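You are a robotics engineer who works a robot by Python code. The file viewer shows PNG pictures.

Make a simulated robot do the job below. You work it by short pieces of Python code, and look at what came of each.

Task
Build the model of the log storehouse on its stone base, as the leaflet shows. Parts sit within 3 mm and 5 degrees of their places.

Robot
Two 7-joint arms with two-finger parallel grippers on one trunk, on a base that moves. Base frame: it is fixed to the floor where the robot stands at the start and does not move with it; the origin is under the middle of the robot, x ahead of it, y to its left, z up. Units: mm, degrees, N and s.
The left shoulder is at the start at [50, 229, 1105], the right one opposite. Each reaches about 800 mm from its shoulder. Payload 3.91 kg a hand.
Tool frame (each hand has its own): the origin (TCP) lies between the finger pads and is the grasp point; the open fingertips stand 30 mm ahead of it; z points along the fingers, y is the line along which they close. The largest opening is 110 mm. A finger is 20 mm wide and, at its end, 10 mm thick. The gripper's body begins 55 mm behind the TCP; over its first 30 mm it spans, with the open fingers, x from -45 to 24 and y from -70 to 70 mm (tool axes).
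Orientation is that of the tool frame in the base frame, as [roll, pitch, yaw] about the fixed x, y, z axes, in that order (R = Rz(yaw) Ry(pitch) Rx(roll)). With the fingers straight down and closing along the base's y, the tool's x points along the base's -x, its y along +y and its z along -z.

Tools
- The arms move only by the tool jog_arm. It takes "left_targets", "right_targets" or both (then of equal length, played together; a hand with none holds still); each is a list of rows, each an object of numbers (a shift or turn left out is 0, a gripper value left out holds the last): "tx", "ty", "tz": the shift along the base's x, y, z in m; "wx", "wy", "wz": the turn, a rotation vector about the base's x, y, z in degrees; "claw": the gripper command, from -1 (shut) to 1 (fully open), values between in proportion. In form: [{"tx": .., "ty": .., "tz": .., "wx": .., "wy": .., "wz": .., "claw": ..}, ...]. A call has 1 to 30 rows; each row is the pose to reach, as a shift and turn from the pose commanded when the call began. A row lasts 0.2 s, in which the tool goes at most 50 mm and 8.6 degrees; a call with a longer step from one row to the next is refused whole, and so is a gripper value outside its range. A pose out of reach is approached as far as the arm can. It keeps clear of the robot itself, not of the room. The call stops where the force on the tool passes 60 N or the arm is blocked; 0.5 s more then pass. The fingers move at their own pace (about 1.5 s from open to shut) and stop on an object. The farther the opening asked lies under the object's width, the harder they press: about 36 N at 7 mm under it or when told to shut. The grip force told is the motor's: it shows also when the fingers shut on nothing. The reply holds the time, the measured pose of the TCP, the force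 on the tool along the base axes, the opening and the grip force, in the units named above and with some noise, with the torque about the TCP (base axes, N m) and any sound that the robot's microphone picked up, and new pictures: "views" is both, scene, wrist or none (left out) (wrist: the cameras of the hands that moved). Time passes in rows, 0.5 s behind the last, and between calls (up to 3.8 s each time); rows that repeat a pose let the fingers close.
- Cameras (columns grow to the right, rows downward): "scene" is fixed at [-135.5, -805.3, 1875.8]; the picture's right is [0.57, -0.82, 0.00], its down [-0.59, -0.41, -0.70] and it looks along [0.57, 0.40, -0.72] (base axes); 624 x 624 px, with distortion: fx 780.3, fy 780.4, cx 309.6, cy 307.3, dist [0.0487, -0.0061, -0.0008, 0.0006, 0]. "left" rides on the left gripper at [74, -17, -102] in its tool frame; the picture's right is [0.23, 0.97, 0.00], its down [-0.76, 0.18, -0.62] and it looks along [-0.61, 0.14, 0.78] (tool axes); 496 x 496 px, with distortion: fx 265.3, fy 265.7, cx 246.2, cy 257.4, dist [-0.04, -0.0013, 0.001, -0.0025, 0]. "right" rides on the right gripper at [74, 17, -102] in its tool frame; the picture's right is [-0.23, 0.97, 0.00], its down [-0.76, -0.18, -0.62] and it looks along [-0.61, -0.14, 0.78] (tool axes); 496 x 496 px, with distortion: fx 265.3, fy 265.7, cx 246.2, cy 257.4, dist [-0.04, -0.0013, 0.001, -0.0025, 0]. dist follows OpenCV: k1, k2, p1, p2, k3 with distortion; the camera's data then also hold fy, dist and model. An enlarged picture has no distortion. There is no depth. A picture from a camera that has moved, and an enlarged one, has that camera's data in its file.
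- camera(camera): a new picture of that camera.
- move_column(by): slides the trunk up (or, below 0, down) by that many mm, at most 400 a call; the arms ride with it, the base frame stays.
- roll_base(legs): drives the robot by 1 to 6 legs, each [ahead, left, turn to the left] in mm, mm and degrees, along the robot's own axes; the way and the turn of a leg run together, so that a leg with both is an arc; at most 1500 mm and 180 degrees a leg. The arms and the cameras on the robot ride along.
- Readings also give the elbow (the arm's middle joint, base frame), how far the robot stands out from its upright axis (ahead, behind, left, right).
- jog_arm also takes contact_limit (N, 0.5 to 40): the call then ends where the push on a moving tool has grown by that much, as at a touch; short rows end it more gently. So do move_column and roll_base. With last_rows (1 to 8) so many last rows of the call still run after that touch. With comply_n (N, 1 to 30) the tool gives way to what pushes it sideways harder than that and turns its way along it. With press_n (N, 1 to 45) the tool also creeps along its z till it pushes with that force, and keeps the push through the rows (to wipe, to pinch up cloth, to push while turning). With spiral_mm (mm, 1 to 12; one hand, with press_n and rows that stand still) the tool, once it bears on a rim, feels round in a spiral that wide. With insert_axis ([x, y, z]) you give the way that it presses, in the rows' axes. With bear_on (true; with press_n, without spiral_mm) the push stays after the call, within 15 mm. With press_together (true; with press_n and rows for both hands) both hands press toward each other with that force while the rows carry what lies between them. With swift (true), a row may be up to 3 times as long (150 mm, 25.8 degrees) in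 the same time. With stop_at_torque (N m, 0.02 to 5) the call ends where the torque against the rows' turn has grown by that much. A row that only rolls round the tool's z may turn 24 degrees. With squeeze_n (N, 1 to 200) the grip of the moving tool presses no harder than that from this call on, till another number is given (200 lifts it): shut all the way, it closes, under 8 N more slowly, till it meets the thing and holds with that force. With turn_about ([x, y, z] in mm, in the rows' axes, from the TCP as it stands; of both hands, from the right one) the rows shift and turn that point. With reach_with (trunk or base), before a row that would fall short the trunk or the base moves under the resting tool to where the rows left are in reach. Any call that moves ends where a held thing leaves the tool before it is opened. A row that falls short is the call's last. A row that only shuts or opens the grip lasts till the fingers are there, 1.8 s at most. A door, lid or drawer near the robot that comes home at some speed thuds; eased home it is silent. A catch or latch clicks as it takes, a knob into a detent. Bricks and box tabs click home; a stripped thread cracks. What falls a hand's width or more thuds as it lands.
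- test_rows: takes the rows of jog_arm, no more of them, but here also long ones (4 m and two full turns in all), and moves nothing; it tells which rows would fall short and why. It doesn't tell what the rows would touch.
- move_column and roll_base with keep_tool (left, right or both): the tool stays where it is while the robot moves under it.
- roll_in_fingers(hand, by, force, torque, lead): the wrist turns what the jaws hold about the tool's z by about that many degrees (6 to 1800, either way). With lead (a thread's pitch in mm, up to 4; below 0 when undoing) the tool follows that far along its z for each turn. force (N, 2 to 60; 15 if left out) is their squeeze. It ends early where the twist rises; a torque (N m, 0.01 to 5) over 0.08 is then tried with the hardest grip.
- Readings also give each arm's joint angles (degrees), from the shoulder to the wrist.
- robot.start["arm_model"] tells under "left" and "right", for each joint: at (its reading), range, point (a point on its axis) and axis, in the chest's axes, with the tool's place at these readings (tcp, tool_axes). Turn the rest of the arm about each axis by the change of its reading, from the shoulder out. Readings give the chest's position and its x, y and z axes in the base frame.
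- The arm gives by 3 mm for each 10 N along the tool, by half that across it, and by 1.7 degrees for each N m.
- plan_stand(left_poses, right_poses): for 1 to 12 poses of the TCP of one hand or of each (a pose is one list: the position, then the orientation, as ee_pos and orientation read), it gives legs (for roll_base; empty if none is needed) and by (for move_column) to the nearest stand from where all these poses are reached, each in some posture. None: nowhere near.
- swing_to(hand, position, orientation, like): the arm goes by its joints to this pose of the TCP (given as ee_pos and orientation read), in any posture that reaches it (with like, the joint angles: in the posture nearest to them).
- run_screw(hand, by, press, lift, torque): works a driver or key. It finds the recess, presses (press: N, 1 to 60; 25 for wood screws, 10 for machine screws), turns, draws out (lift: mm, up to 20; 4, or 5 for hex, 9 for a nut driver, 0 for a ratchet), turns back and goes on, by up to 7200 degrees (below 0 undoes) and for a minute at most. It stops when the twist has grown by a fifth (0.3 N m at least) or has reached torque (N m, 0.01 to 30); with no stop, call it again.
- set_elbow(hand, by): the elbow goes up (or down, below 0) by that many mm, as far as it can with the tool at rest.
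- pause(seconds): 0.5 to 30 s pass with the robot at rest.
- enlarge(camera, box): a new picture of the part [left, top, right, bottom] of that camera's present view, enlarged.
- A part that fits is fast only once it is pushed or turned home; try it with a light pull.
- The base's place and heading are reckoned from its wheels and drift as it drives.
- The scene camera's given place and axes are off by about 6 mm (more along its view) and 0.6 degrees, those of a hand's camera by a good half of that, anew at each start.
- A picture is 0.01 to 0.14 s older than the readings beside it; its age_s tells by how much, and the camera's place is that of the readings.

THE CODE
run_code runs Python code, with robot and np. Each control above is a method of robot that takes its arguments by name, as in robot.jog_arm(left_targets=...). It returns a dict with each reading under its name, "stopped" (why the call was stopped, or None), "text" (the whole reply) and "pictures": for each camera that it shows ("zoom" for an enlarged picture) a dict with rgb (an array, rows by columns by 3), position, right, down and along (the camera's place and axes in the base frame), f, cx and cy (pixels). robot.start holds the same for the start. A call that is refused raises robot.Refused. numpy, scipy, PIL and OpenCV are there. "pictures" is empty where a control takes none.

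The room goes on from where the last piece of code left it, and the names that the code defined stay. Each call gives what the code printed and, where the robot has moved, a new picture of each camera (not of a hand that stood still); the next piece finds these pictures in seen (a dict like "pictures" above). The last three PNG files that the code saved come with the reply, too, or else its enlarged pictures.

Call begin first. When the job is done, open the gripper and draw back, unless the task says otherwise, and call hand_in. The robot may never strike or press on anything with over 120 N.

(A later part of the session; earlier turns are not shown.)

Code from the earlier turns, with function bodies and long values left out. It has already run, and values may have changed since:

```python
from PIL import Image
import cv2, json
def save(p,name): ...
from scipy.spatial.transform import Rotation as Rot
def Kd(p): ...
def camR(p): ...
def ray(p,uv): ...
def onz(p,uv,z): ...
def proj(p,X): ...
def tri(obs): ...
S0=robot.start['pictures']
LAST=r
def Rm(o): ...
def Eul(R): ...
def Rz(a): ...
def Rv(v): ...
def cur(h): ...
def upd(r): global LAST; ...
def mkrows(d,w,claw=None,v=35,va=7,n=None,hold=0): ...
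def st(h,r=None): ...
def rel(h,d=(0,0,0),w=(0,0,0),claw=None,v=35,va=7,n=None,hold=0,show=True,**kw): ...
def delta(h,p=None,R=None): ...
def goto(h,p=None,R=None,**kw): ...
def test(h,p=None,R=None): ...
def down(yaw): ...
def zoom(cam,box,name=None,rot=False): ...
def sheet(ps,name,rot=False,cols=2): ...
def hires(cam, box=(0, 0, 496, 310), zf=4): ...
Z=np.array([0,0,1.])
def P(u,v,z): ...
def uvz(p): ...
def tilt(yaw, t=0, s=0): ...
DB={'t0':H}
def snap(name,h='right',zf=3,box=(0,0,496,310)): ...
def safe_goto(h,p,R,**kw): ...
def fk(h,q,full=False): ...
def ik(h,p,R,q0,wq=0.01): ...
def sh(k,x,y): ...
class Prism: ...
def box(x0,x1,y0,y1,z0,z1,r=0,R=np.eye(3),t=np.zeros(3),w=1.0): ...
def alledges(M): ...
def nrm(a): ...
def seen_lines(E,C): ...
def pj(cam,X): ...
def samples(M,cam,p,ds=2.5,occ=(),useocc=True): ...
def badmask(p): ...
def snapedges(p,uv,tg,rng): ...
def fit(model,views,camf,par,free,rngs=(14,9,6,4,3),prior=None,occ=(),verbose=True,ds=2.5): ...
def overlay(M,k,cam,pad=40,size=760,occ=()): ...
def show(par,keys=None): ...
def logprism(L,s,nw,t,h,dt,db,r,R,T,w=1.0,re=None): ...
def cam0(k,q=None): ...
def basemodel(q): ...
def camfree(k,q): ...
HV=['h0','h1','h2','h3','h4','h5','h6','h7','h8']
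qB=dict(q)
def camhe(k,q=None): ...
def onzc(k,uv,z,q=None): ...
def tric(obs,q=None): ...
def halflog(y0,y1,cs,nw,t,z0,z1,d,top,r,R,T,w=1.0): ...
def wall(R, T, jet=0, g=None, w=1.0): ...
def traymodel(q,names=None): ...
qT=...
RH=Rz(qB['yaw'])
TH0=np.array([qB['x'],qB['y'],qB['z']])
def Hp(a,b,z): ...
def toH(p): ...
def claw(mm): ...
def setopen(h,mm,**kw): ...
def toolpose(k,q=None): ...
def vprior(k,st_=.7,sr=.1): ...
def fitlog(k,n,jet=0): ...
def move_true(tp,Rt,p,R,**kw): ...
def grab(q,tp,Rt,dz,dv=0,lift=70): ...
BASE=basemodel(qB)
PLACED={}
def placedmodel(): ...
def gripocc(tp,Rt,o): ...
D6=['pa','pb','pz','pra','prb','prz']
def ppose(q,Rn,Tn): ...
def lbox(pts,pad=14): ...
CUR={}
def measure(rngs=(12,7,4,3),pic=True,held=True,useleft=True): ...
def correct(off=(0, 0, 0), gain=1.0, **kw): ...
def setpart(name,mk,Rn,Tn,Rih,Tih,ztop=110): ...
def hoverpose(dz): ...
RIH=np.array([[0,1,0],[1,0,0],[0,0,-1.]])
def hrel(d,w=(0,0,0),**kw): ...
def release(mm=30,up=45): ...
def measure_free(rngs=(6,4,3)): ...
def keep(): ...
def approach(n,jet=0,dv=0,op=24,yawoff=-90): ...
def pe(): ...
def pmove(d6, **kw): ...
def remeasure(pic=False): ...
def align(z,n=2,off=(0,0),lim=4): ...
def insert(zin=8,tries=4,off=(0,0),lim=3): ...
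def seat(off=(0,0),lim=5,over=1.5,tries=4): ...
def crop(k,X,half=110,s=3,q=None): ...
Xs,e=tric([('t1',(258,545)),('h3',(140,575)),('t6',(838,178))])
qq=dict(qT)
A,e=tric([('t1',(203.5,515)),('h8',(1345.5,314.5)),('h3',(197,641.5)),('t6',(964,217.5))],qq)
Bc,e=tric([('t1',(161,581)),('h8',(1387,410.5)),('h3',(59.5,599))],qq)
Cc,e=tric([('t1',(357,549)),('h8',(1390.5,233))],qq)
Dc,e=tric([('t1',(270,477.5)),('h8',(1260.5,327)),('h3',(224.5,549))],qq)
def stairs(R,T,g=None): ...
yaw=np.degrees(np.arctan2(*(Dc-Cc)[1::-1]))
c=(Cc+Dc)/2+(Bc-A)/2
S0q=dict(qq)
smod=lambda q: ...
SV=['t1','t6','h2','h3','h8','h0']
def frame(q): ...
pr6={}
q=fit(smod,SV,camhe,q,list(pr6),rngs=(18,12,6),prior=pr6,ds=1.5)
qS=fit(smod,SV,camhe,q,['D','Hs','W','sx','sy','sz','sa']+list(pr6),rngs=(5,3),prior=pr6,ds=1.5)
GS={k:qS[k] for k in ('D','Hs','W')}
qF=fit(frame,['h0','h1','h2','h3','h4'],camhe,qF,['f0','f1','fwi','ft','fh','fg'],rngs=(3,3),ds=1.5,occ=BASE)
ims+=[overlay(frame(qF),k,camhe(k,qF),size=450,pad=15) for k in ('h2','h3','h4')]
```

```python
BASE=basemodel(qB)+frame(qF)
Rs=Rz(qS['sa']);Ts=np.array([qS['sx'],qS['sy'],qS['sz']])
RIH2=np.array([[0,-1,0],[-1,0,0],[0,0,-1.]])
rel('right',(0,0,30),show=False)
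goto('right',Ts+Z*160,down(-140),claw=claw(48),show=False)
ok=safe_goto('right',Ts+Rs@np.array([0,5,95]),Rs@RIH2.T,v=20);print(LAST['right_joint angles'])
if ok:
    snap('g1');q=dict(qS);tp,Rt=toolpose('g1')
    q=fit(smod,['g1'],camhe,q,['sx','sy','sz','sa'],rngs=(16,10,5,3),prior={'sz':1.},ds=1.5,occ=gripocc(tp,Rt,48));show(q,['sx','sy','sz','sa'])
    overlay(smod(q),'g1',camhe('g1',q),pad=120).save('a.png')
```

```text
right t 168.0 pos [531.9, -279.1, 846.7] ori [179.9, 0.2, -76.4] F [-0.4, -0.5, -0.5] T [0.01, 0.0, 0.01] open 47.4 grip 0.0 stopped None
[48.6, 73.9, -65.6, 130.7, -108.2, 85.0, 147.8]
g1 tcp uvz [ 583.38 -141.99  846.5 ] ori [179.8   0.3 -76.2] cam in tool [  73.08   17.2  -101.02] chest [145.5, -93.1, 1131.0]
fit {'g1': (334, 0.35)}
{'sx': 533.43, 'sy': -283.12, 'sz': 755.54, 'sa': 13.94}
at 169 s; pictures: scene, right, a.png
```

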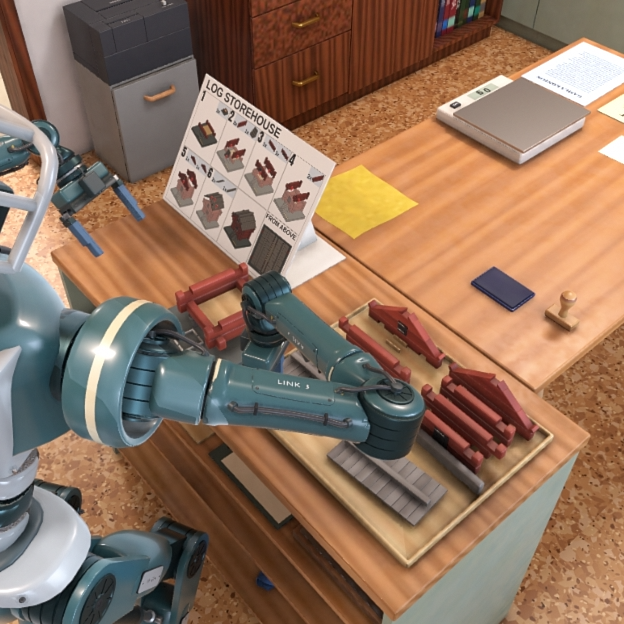

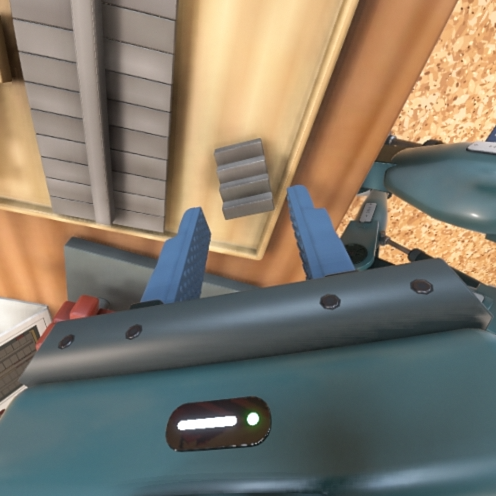

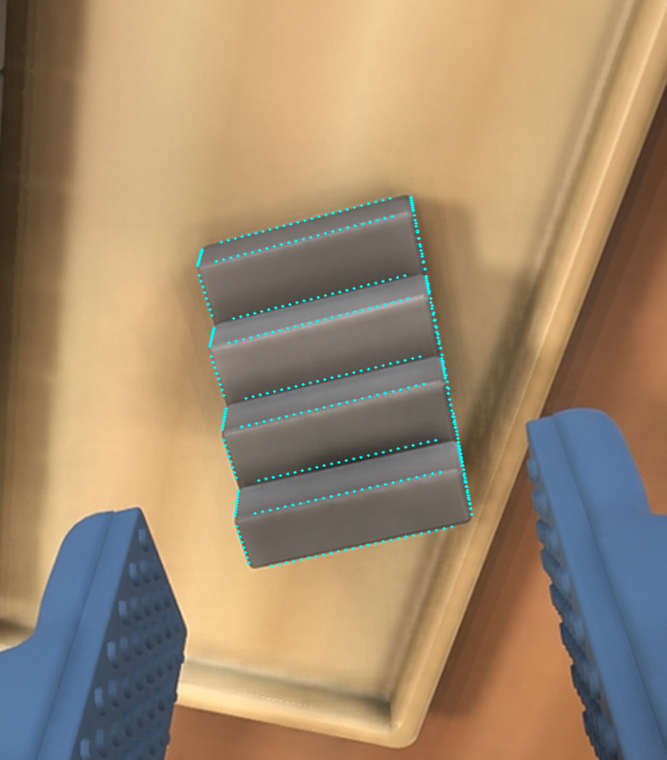

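```python
Xr,e=tric([('t1',(48,345)),('h3',(233,412)),('h2',(308,462))],qS);print('rim corner',uvz(Xr),e)
Rs=Rz(q['sa']);Ts=np.array([q['sx'],q['sy'],q['sz']])
p=DB['g1'];im=p['rgb'].copy()
for sgn in (-1,1):
    for z,c in ((11,(0,255,0)),):
        pts=[Ts+Rs@np.array([sgn*x,y,z]) for x,y in [(22,-5),(34,-5),(34,15),(22,15)]];print([uvz(a) for a in pts])
        cv2.polylines(im,[pj(camhe('g1'),np.array(pts))[0].astype(np.int32)],True,c,1)
Image.fromarray(im).crop((500,300,1000,800)).resize((1000,1000)).save('a.png')
```

```text
rim corner [551.61 -69.59 761.1 ] [0.3, 1.5, 1.2]
[array([ 568.99, -160.38,  766.54]), array([ 558.38, -166.01,  766.54]), array([ 549.01, -148.34,  766.54]), array([ 559.62, -142.71,  766.54])]
[array([ 607.86, -139.77,  766.54]), array([ 618.46, -134.15,  766.54]), array([ 609.09, -116.48,  766.54]), array([ 598.49, -122.1 ,  766.54])]
at 169 s; pictures: a.png
```

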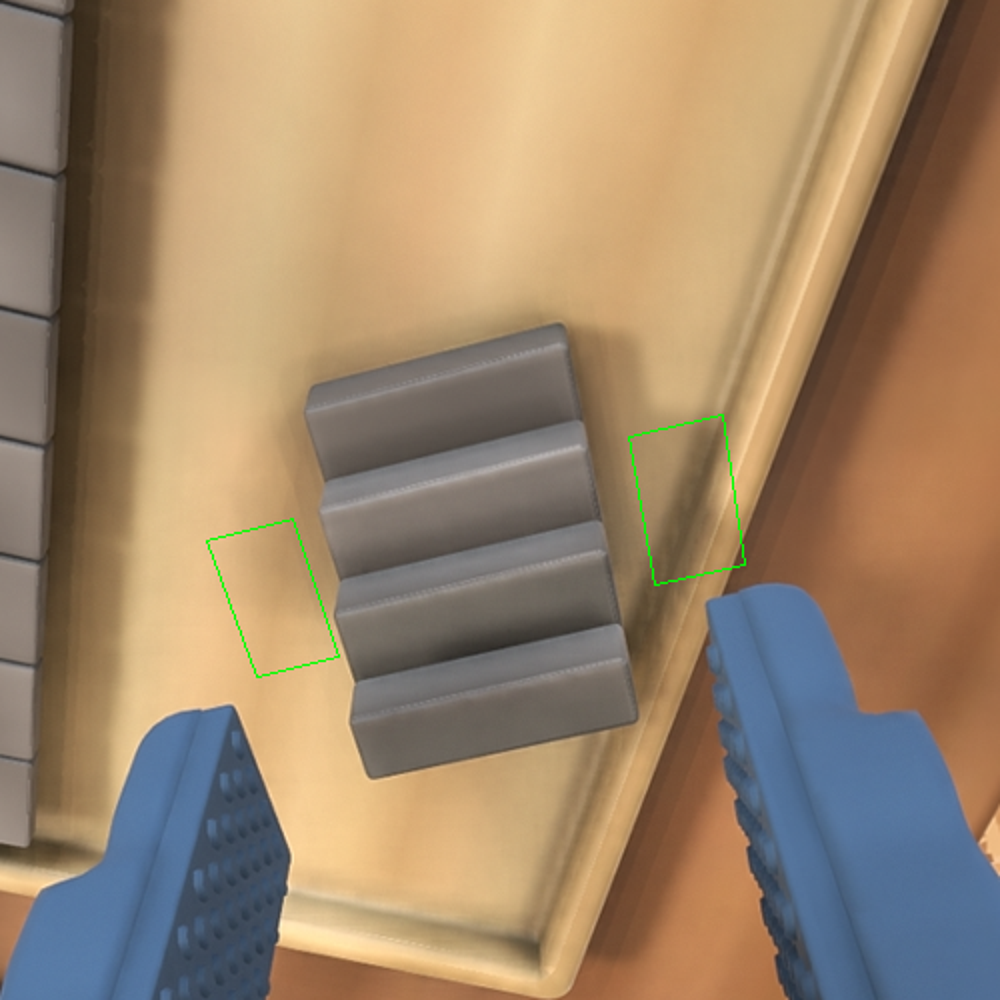

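```python
def grabat(tp,Rt,p,R,op=None,lift=100,sq=30):
    move_true(tp,Rt,[p[0],p[1],tp[2]],R,hold=1,claw=None if op is None else claw(op),show=False)
    r=rel('right',(0,0,p[2]-tp[2]),v=8,contact_limit=6)
    if r['stopped']: return False
    upd(robot.jog_arm(right_targets=[dict(claw=-1.)]*3,squeeze_n=sq));st('right')
    r=rel('right',(0,0,12),v=4,contact_limit=8,show=False)
    if r['stopped']: return False
    rel('right',(0,0,lift-12),v=15);return True
tp,Rt=toolpose('g1')
ok=grabat(tp,Rt,Ts+Rs@np.array([0,6,45]),Rs@RIH2.T,op=42,lift=130)
if ok:
    rel('right',w=(0,0,120),va=7,show=False)
    setpart('ST',lambda R,T:stairs(R,T),RH@Rz(-90),Hp(-89.2,0,0),RIH2,(6,0,45))
    p,R=hoverpose(110);goto('right',p,R,v=25)
    goto('right',*hoverpose(16),v=15,contact_limit=5)
    measure()
```

```text
right t 171.6 pos [531.0, -276.7, 800.6] ori [-180.0, -0.3, -76.2] F [-0.1, -0.3, 0.1] T [0.03, -0.01, 0.02] open 42.3 grip 0.1 stopped None
right t 172.7 pos [531.0, -276.7, 800.5] ori [-180.0, -0.3, -76.2] F [0.9, -0.5, -0.6] T [0.0, -0.02, -0.02] open 33.1 grip 27.8 stopped None
right t 175.7 pos [529.5, -278.5, 933.0] ori [-180.0, -0.3, -76.2] F [0.1, -0.4, -0.1] T [0.01, 0.02, 0.0] open 33.1 grip 28.6 stopped None
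right t 183.5 pos [564.2, -64.9, 923.2] ori [-180.0, 0.3, 159.4] F [0.3, -0.4, -1.1] T [0.02, 0.01, -0.01] open 33.1 grip 28.3 stopped None
right t 187.7 pos [561.8, -64.4, 828.0] ori [-179.8, -0.4, 159.3] F [0.5, 0.0, -0.5] T [0.0, 0.03, 0.01] open 33.1 grip 28.6 stopped None
fit {'mr': (158, 0.31), 'ml': (125, 0.85)}
part - place: [-2.38 -0.19 14.99 -0.47  2.63 -0.64] sd [0.06 0.13 0.12 0.42 0.17 0.25] inhand [ 7.93  0.24 46.12] tcp read-true [-1.02  0.36  0.2 ]
at 189 s; pictures: scene, right, a.png
```

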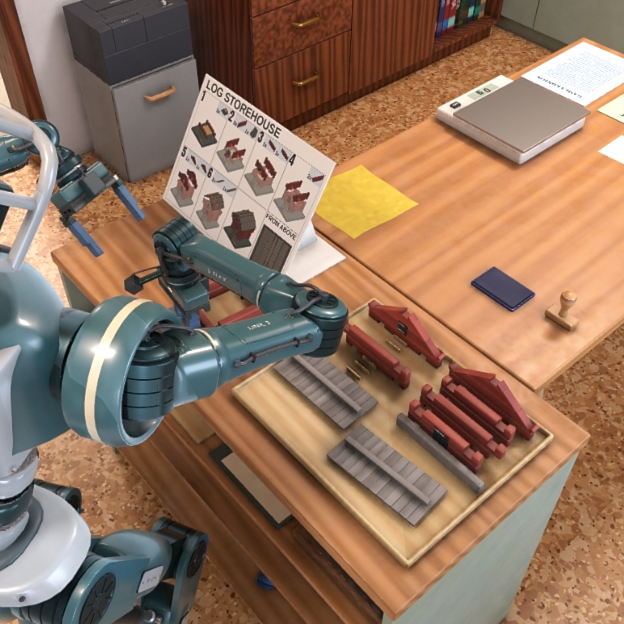

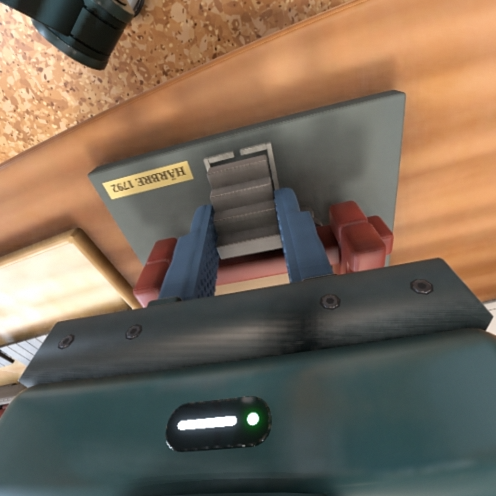

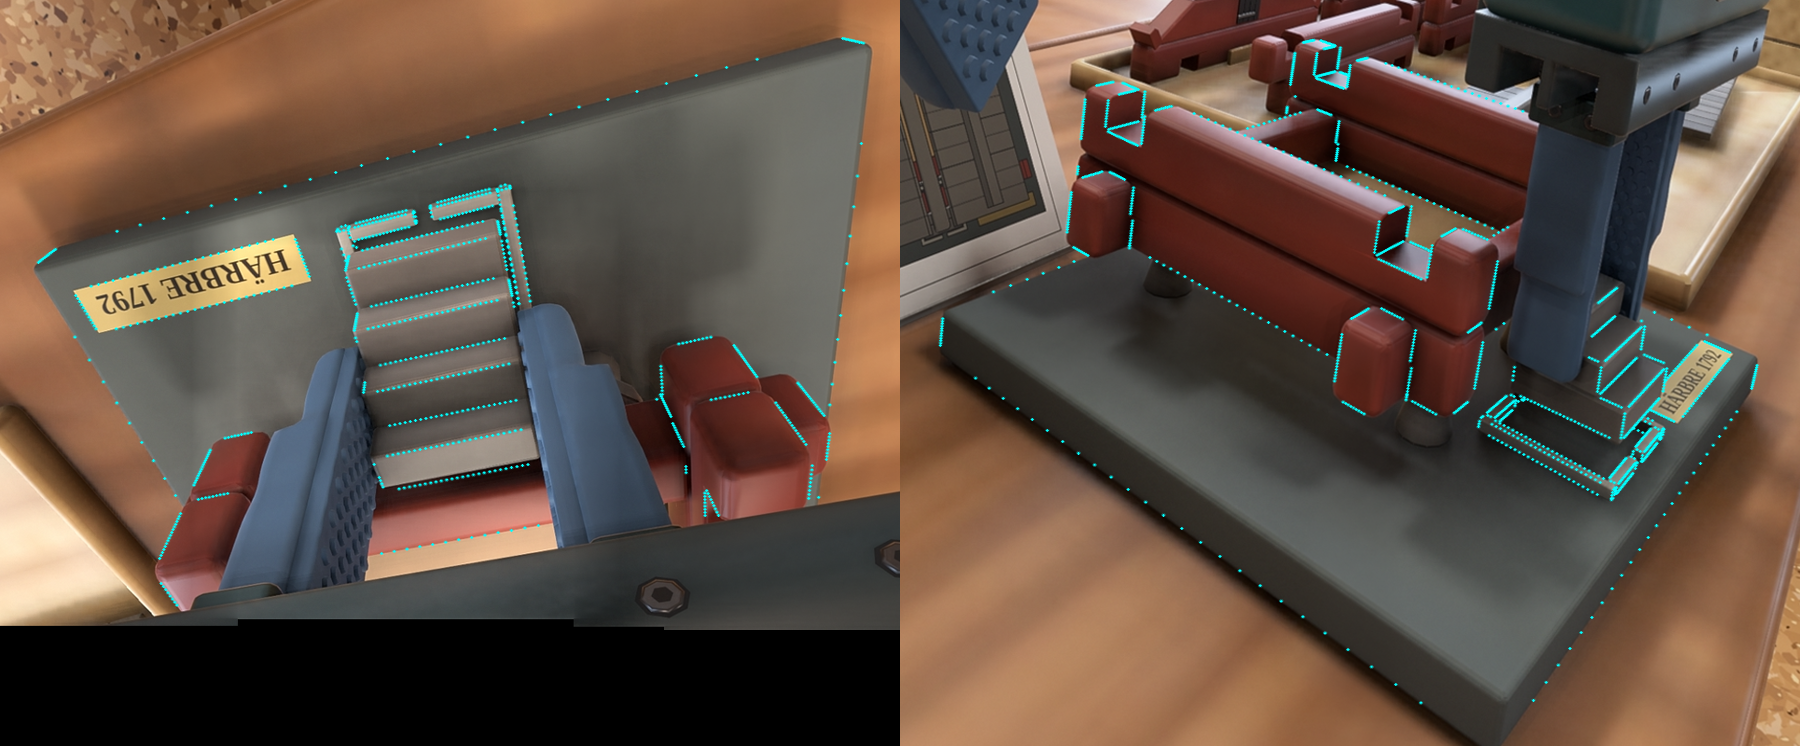

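```python
def stairs2(R,T):
    D,Hh,Wd=36.,42.,34.;poly=[(-D/2,0),(D/2,0),(D/2,Hh)];rv=[1,1,1]
    for i in range(4):
        y=D/2-(i+1)*D/4;poly.append((y,Hh-i*Hh/4));rv.append(1)
        if i<3: poly.append((y,Hh-(i+1)*Hh/4));rv.append(-1)
    return [Prism(poly,-Wd/2,Wd/2,1,rv,R,T)]
def refit(rngs=(8,5,3),rs=1.,reset=None):
    mk,Rn,Tn=CUR['mk'],CUR['Rn'],CUR['Tn'];q=dict(CUR['q']);tp,Rt=CUR['tp'],CUR['Rt'];occ=gripocc(tp,Rt,LAST['right_opening']);S=placedmodel()
    if reset is not None:
        Rp,Tp=Rt@reset[0],tp+Rt@np.array(reset[1],float);q.update(zip(D6,list(RH.T@(Tp-Tn))+list(RH.T@Rot.from_matrix(Rp@Rn.T).as_rotvec(degrees=True))))
    pp={k:2. for k in D6[:3]};pp.update({k:rs for k in D6[3:]})
    q=fit(lambda q:mk(*ppose(q,Rn,Tn)),['mr','ml'],camhe,q,D6,rngs=rngs,prior=pp,occ=occ+S,ds=1.2)
    Rp,Tp=ppose(q,Rn,Tn);CUR.update(Rp=Rp,Tp=Tp,q=q,Rih=Rt.T@Rp,Tih=Rt.T@(Tp-tp));print(pe(),CUR['Tih'],np.array([q['_sd'][k] for k in D6]))
    sheet([overlay(mk(Rp,Tp),'mr',camhe('mr',q),size=800,occ=occ+S),overlay(mk(Rp,Tp),'ml',camhe('ml',q),size=800,occ=occ+S).rotate(180)],'a.png')
CUR['mk']=stairs2
refit(reset=(RIH2,(6,0,45)))
```

```text
fit {'mr': (87, 0.06), 'ml': (73, 0.22)}
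[-2.01 -0.21 14.31  0.28  0.55 -0.23] [ 7.55  0.22 46.8 ] [0.05 0.06 0.1  0.32 0.19 0.2 ]
at 189 s; pictures: a.png
```

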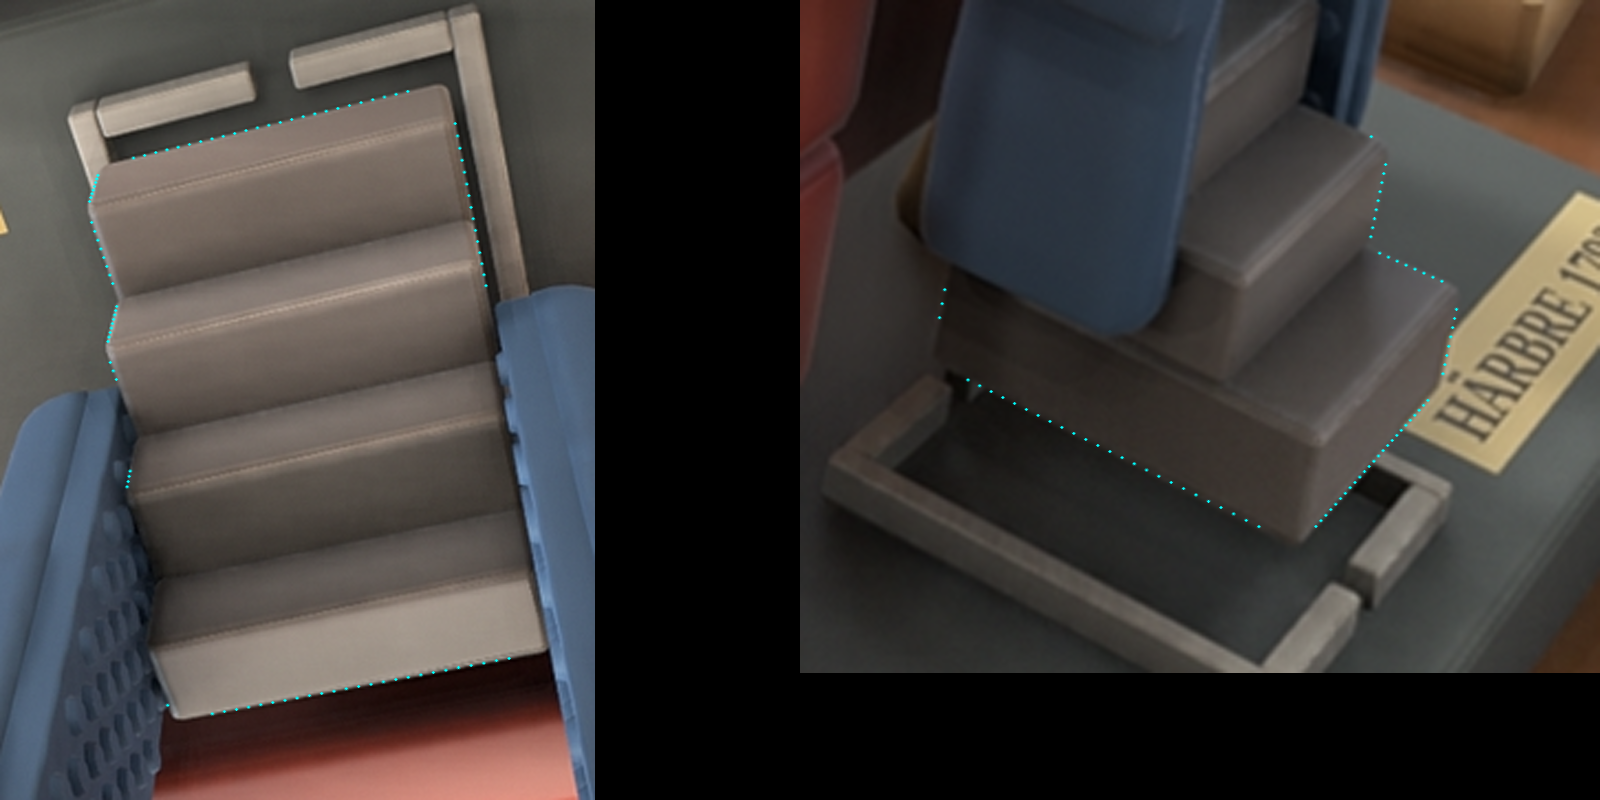

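```python
align(7.5,2)
x=CUR['x'];r=pmove(np.array([0,0,-1.5,0,0,0])-x,n=9,contact_limit=4);e=remeasure(True);print(LAST['right_mean force'])
```

```text
fit {'mr': (59, 0.06), 'ml': (47, 0.17)}
part - place: [ 1.06  0.65  7.36  0.03 -0.42  0.06] sd [0.06 0.07 0.13 0.33 0.25 0.25] inhand [ 7.59  0.21 46.61] tcp read-true [-0.04  0.04 -0.07]
fit {'mr': (55, 0.06), 'ml': (47, 0.14)}
part - place: [-0.37  0.49  7.37  0.32 -0.48  0.16] sd [0.06 0.07 0.13 0.38 0.25 0.25] inhand [ 7.59  0.26 46.56] tcp read-true [ 0.01 -0.69  1.38]
right t 194.3 pos [563.6, -65.4, 813.4] ori [-179.7, -0.1, 159.5] F [-0.3, 0.3, 0.9] T [0.02, 0.03, -0.02] open 33.1 grip 28.2 stopped stopped in row 9 (right hand): the force on the tool changed by as much as was asked; the commanded pose now lies on the row's line, as far along as the tool got
fit {'mr': (59, 0.14), 'ml': (31, 0.48)}
part - place: [ 0.63  0.02  0.19 -0.15  0.14  0.1 ] sd [0.07 0.08 0.19 0.31 0.32 0.28] inhand [ 7.59  0.23 46.67] tcp read-true [-1.47 -0.45 -0.08]
[0.42, -0.19, 0.44]
at 195 s; pictures: scene, right, a.png
```

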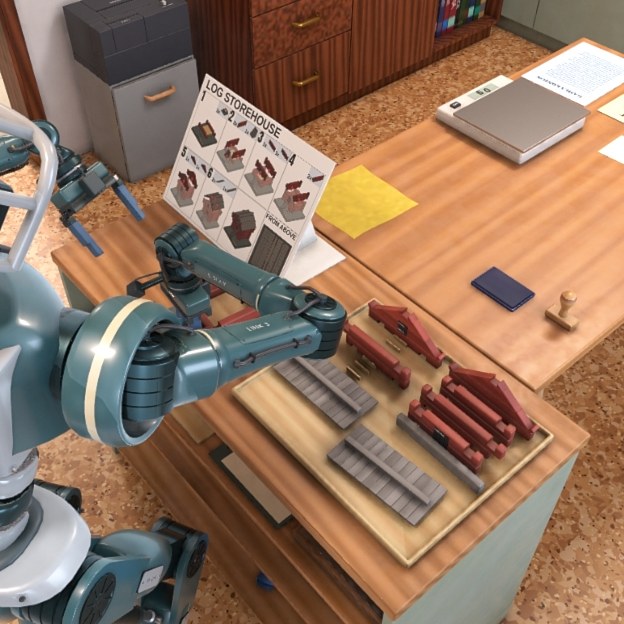

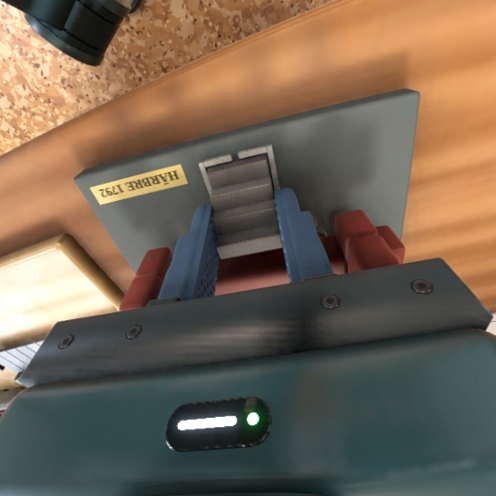

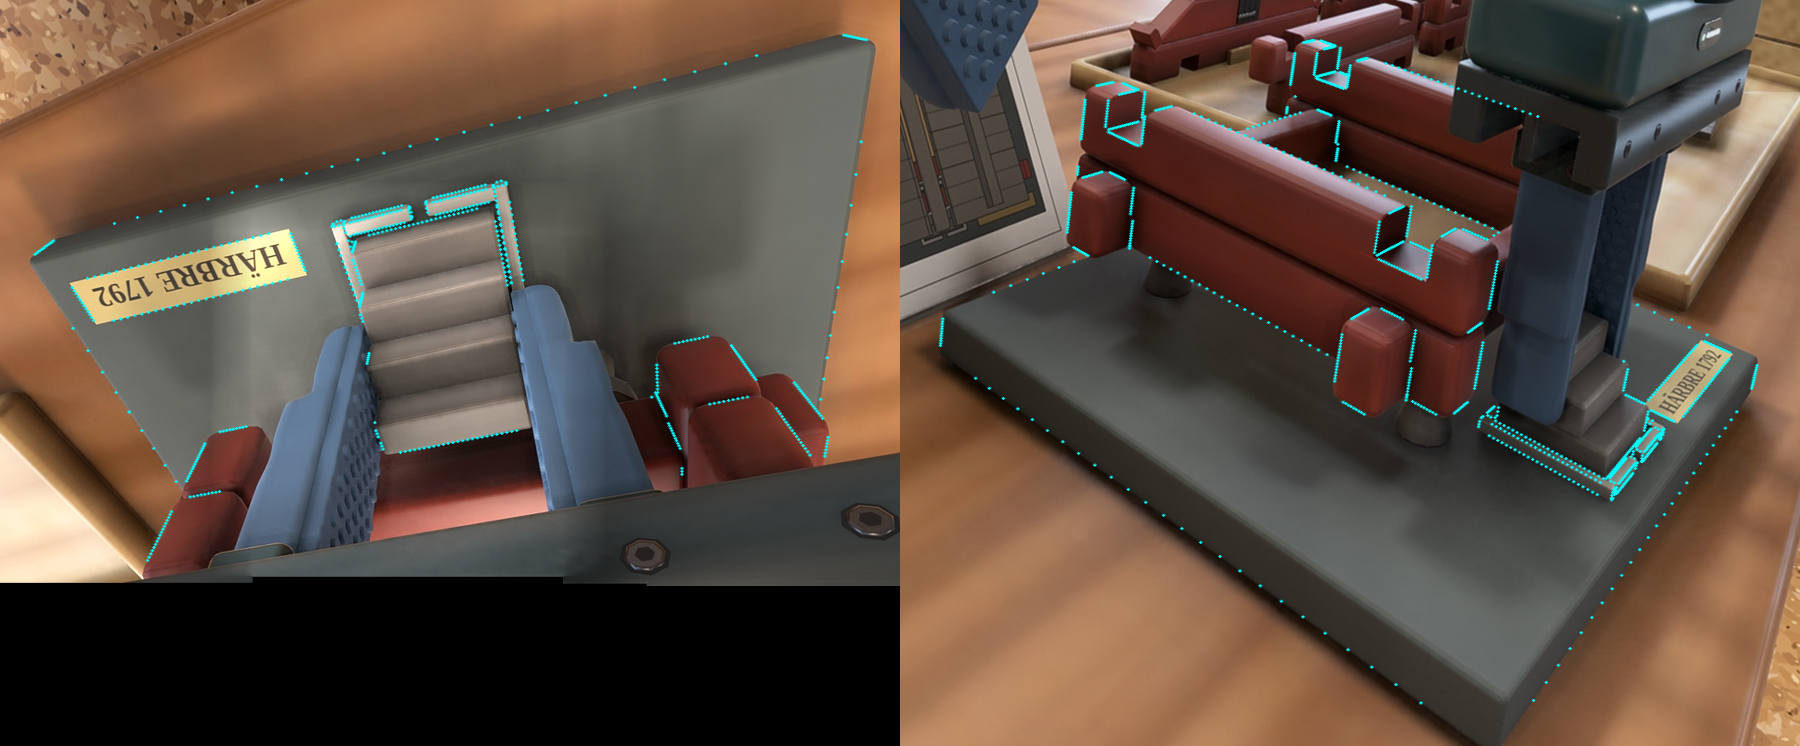

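```python
keep();release(43,75)
X1,e=tric([('h6',(1288,220)),('f1',(1137,342)),('h1',(753,740))],qB);print('bottom right corner',toH(X1),e)
sc0=S0['scene']
for uv,uvl in [((335,163),None),((206,74),None)]: pass
snap('k1')
DB['k2']=hires('left',(300,90,496,330),3)
pl=robot.camera(camera='left')['pictures']['left']
save(DB['k2'],'a.png');save(DB['k1'],'b.png')
```

```text
right t 195.8 pos [563.5, -65.3, 813.4] ori [-179.6, -0.1, 159.6] F [0.2, 0.6, 0.4] T [0.0, 0.02, -0.06] open 42.6 grip 0.0 stopped None
right t 199.2 pos [563.3, -66.1, 887.8] ori [-179.5, -0.1, 159.5] F [0.2, -0.2, 1.0] T [0.0, 0.0, 0.0] open 42.6 grip 0.0 stopped None
bottom right corner [119.87  17.24 -11.7 ] [0.4, 0.6, 0.9]
k1 tcp uvz [562.44  72.21 887.6 ] ori [-179.6   -0.1  159.6] cam in tool [  72.33   17.17 -100.9 ] chest [144.6, -90.5, 1132.5]
at 200 s; pictures: scene, right, a.png, b.png
```

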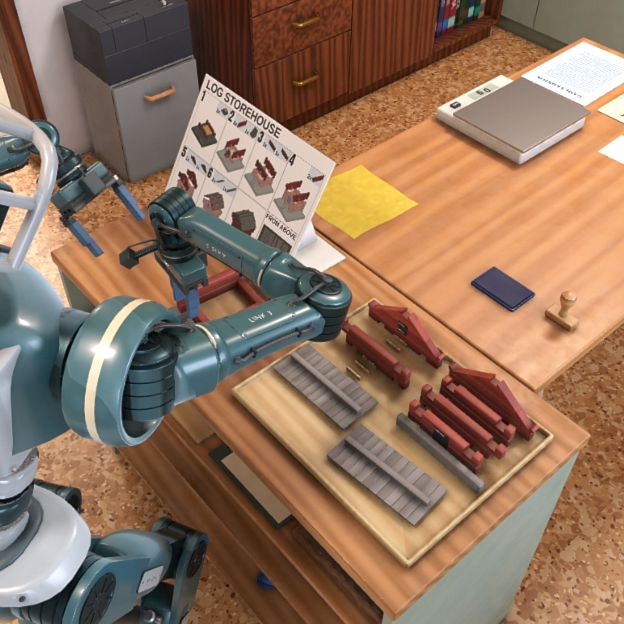

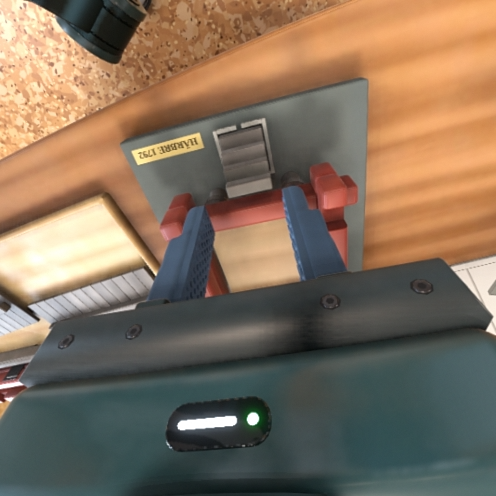

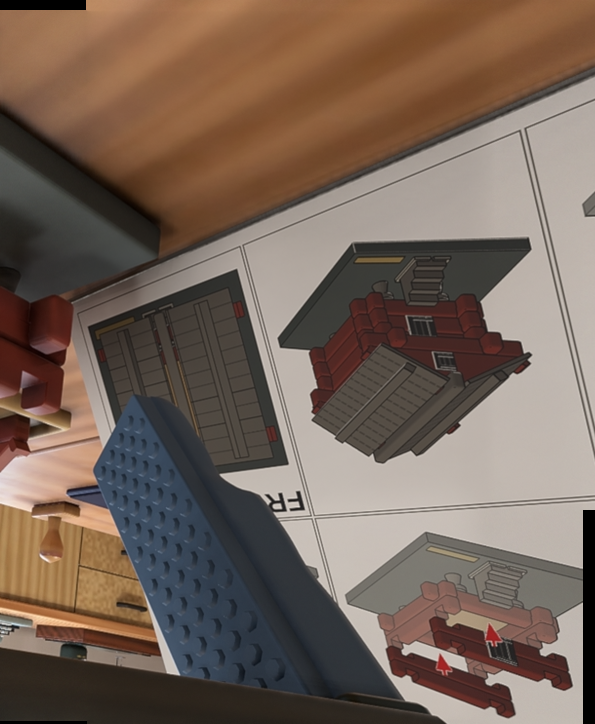

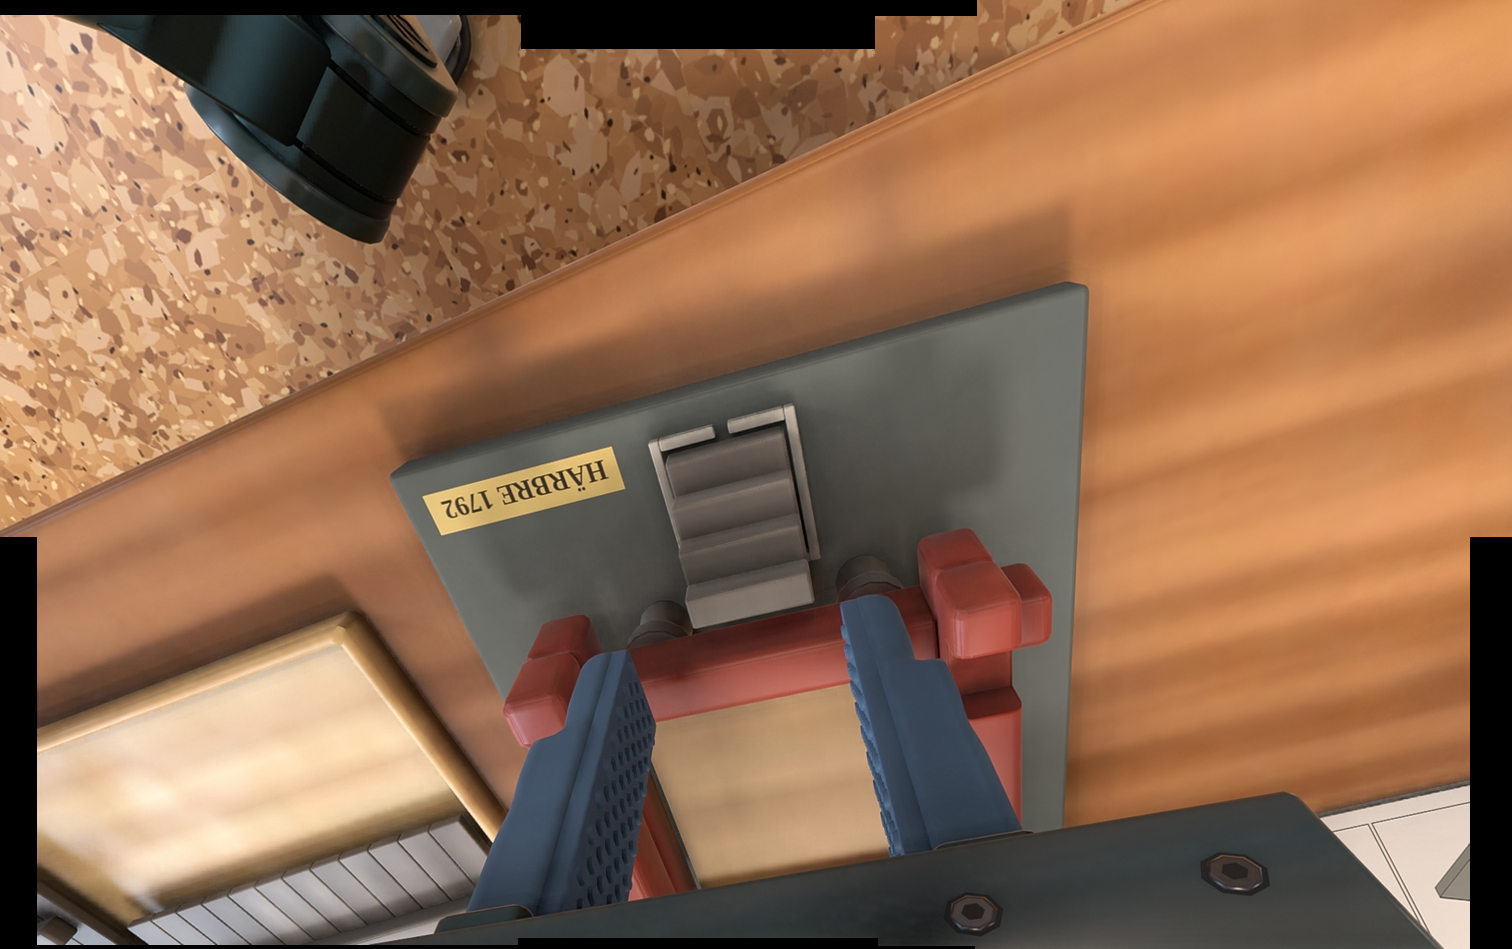

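```python
q,tp,Rt=approach('R3')
ok=grab(q,tp,Rt,51,lift=130)
def notch(name,y,z=36.35):
    mk,R,T=PLACED[name];return T+R@np.array([0,y,z])
def between(p1,p2,z):  # part y from p1 to p2
    d=p2-p1;c=(p1+p2)/2;print('span',np.linalg.norm(d[:2]),'centre',toH(c),'yaw',np.degrees(np.arctan2(d[1],d[0]))-qB['yaw'])
    return Rz(np.degrees(np.arctan2(d[1],d[0]))-90),np.array([c[0],c[1],TH0[2]+z])
if ok:
    Rn,Tn=between(notch('S1R',-55.1),notch('S1L',-55.1),49.9)
    setpart('BW',lambda R,T:wall(R,T),Rn,Tn,RIH,(0,0,51),ztop=140)
    goto('right',*hoverpose(85),v=25,va=6)
    goto('right',*hoverpose(36),v=15)
    measure()
```

```text
right t 206.0 pos [718.1, -583.8, 849.5] ori [179.6, 0.0, 75.5] F [-1.2, 0.0, 0.0] T [0.0, -0.02, 0.01] open 23.7 grip 0.1 stopped None
g1 tcp uvz [ 838.27 -392.98  850.6 ] ori [179.6   0.   75.5] cam in tool [ 73.8   18.07 -99.78] chest [145.5, -91.5, 1132.5]
fit {'g1': (178, 0.26)}
{'u': 837.36, 'v': -393.12, 'a': -0.37, 'z': 753.94}
tool [ 839.59 -393.35  849.14] [179.51  -0.05  75.66]
right t 207.2 pos [716.6, -584.2, 849.7] ori [-179.6, 0.1, 75.6] F [0.1, -1.1, 0.1] T [-0.01, 0.0, 0.0] open 23.7 grip 0.0 stopped None
right t 209.5 pos [718.1, -581.7, 802.8] ori [-179.7, 0.0, 75.7] F [-0.7, -0.4, -0.3] T [0.01, 0.0, -0.01] open 23.7 grip 0.0 stopped None
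right t 210.4 pos [718.2, -581.6, 802.7] ori [-179.7, 0.0, 75.6] F [0.2, -0.2, -0.5] T [-0.02, -0.01, -0.02] open 15.5 grip 27.5 stopped None
right t 211.4 pos [718.9, -581.4, 816.5] ori [-179.7, 0.2, 75.6] F [0.2, -0.1, -0.1] T [-0.01, -0.01, 0.0] open 15.5 grip 26.8 stopped None
right t 213.3 pos [717.9, -580.3, 934.5] ori [-179.7, 0.2, 75.6] F [0.4, 0.1, 0.0] T [0.02, -0.02, 0.01] open 15.5 grip 27.3 stopped None
span 110.19765757820981 centre [55.39 -0.38 62.04] yaw 89.77265345082085
right t 217.6 pos [693.3, -113.4, 955.2] ori [179.6, -0.3, 69.2] F [-0.1, 0.7, -0.1] T [0.0, 0.02, 0.02] open 15.5 grip 27.3 stopped None
right t 218.7 pos [692.4, -116.3, 901.0] ori [179.8, 0.1, 69.1] F [-0.6, -0.5, -1.1] T [-0.01, 0.01, -0.04] open 15.5 grip 27.3 stopped None
fit {'mr': (107, 0.24), 'ml': (209, 0.45)}
part - place: [ 0.8  -4.64 35.16 -0.02  0.02 -0.4 ] sd [0.06 0.04 0.04 0.04 0.08 0.04] inhand [-1.94  0.08 49.17] tcp read-true [-0.09  0.53  0.44]
at 220 s; pictures: scene, right, a.png
```

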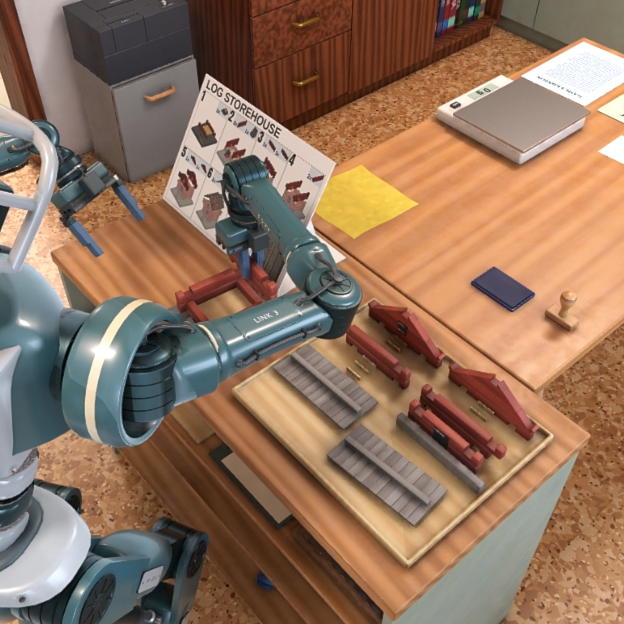

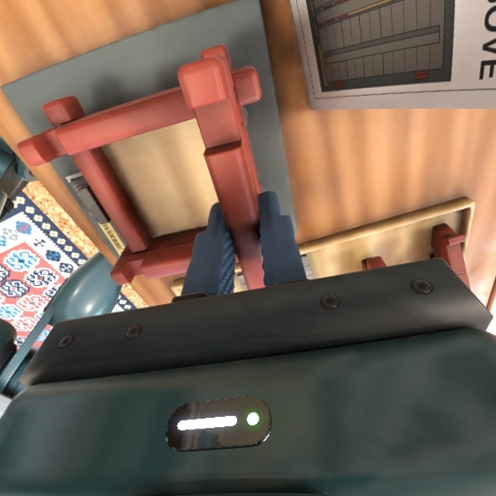

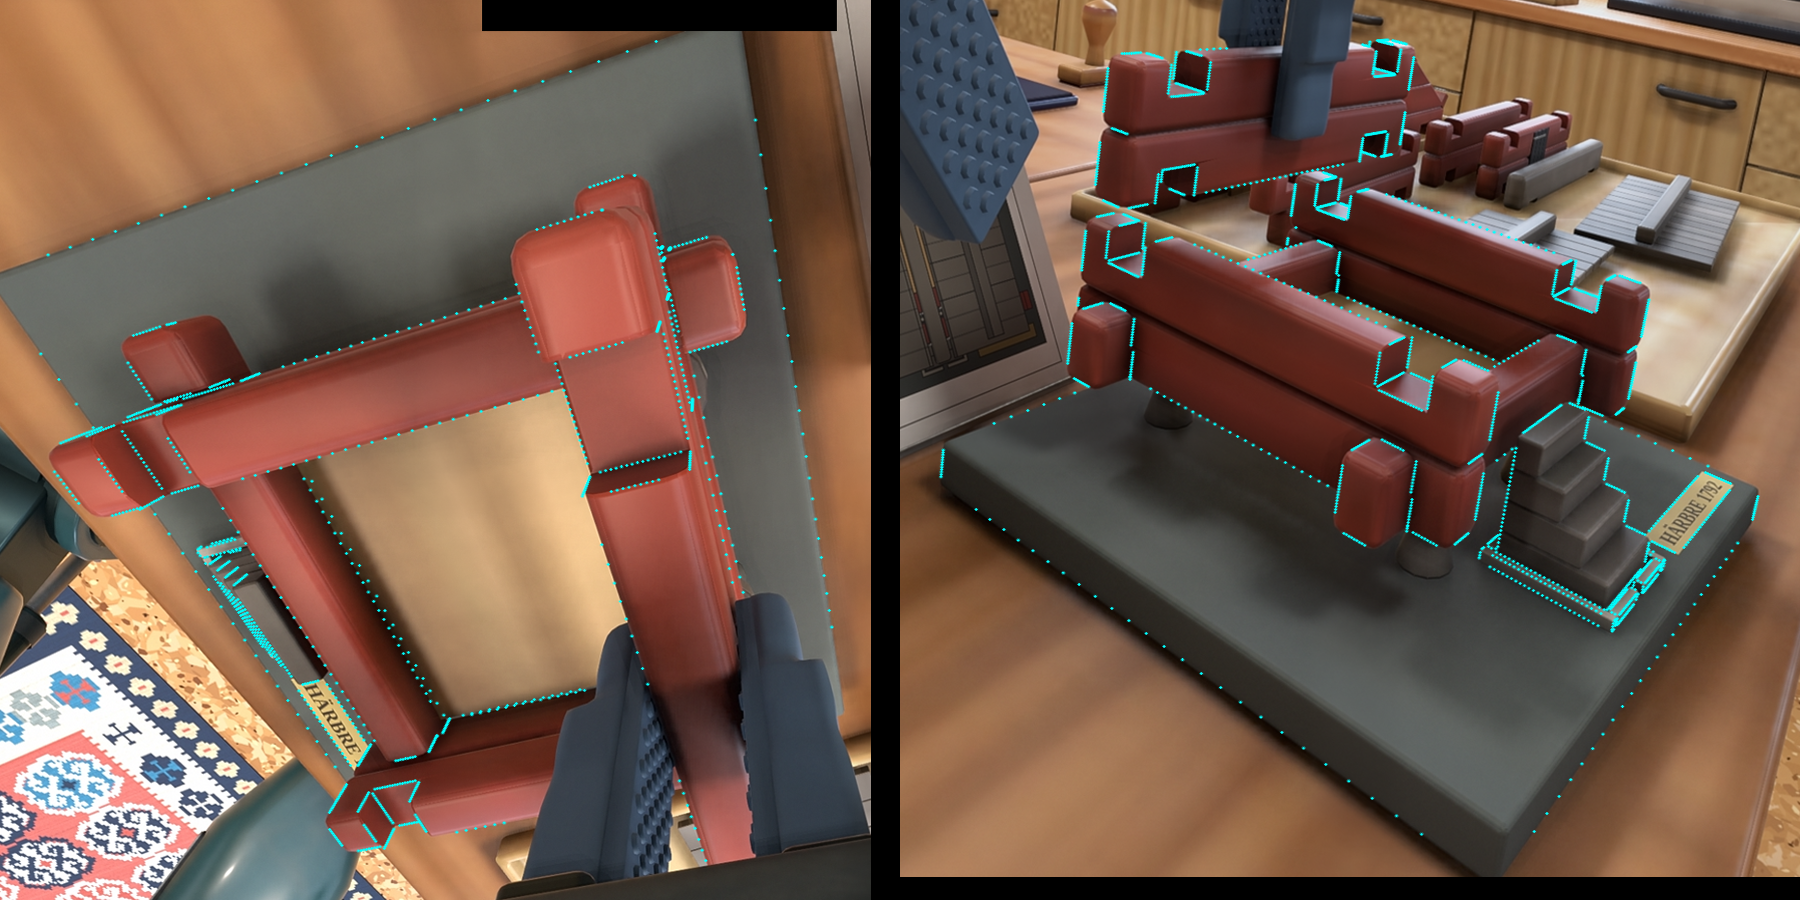

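```python
align(28,1);align(16,2)
if insert(): seat()
else: remeasure(True)
```

```text
fit {'mr': (107, 0.22), 'ml': (209, 0.48)}
part - place: [-0.8  -0.43 27.8   0.31  0.42  0.07] sd [0.06 0.04 0.05 0.05 0.08 0.04] inhand [-1.89  0.03 49.2 ] tcp read-true [0.94 1.43 0.15]
fit {'mr': (107, 0.21), 'ml': (188, 0.37)}
part - place: [-0.54 -0.62 15.73 -0.39  0.24  0.05] sd [0.06 0.04 0.05 0.05 0.08 0.04] inhand [-1.9   0.04 49.23] tcp read-true [-0.66  0.38  1.02]
fit {'mr': (106, 0.17), 'ml': (187, 0.38)}
part - place: [-0.34 -0.55 15.53  0.03 -0.09  0.06] sd [0.06 0.05 0.05 0.05 0.08 0.04] inhand [-1.9   0.1  49.24] tcp read-true [0.12 0.27 1.29]
fit {'mr': (88, 0.19), 'ml': (158, 0.25)}
part - place: [ 0.6   0.4   8.23  0.03 -0.    0.07] sd [0.09 0.04 0.05 0.05 0.11 0.04] inhand [-1.9   0.01 49.32] tcp read-true [-0.31  1.78  0.51]
  F [0.06, 0.16, -0.76]
fit {'mr': (95, 0.21), 'ml': (146, 0.25)}
part - place: [-0.38  0.03 -0.18  0.   -0.02  0.05] sd [0.06 0.05 0.05 0.05 0.08 0.04] inhand [-1.89  0.04 49.3 ] tcp read-true [-0.1   0.78  0.55]
  F [-0.16  0.31  0.95]
at 230 s; pictures: scene, right, a.png
```

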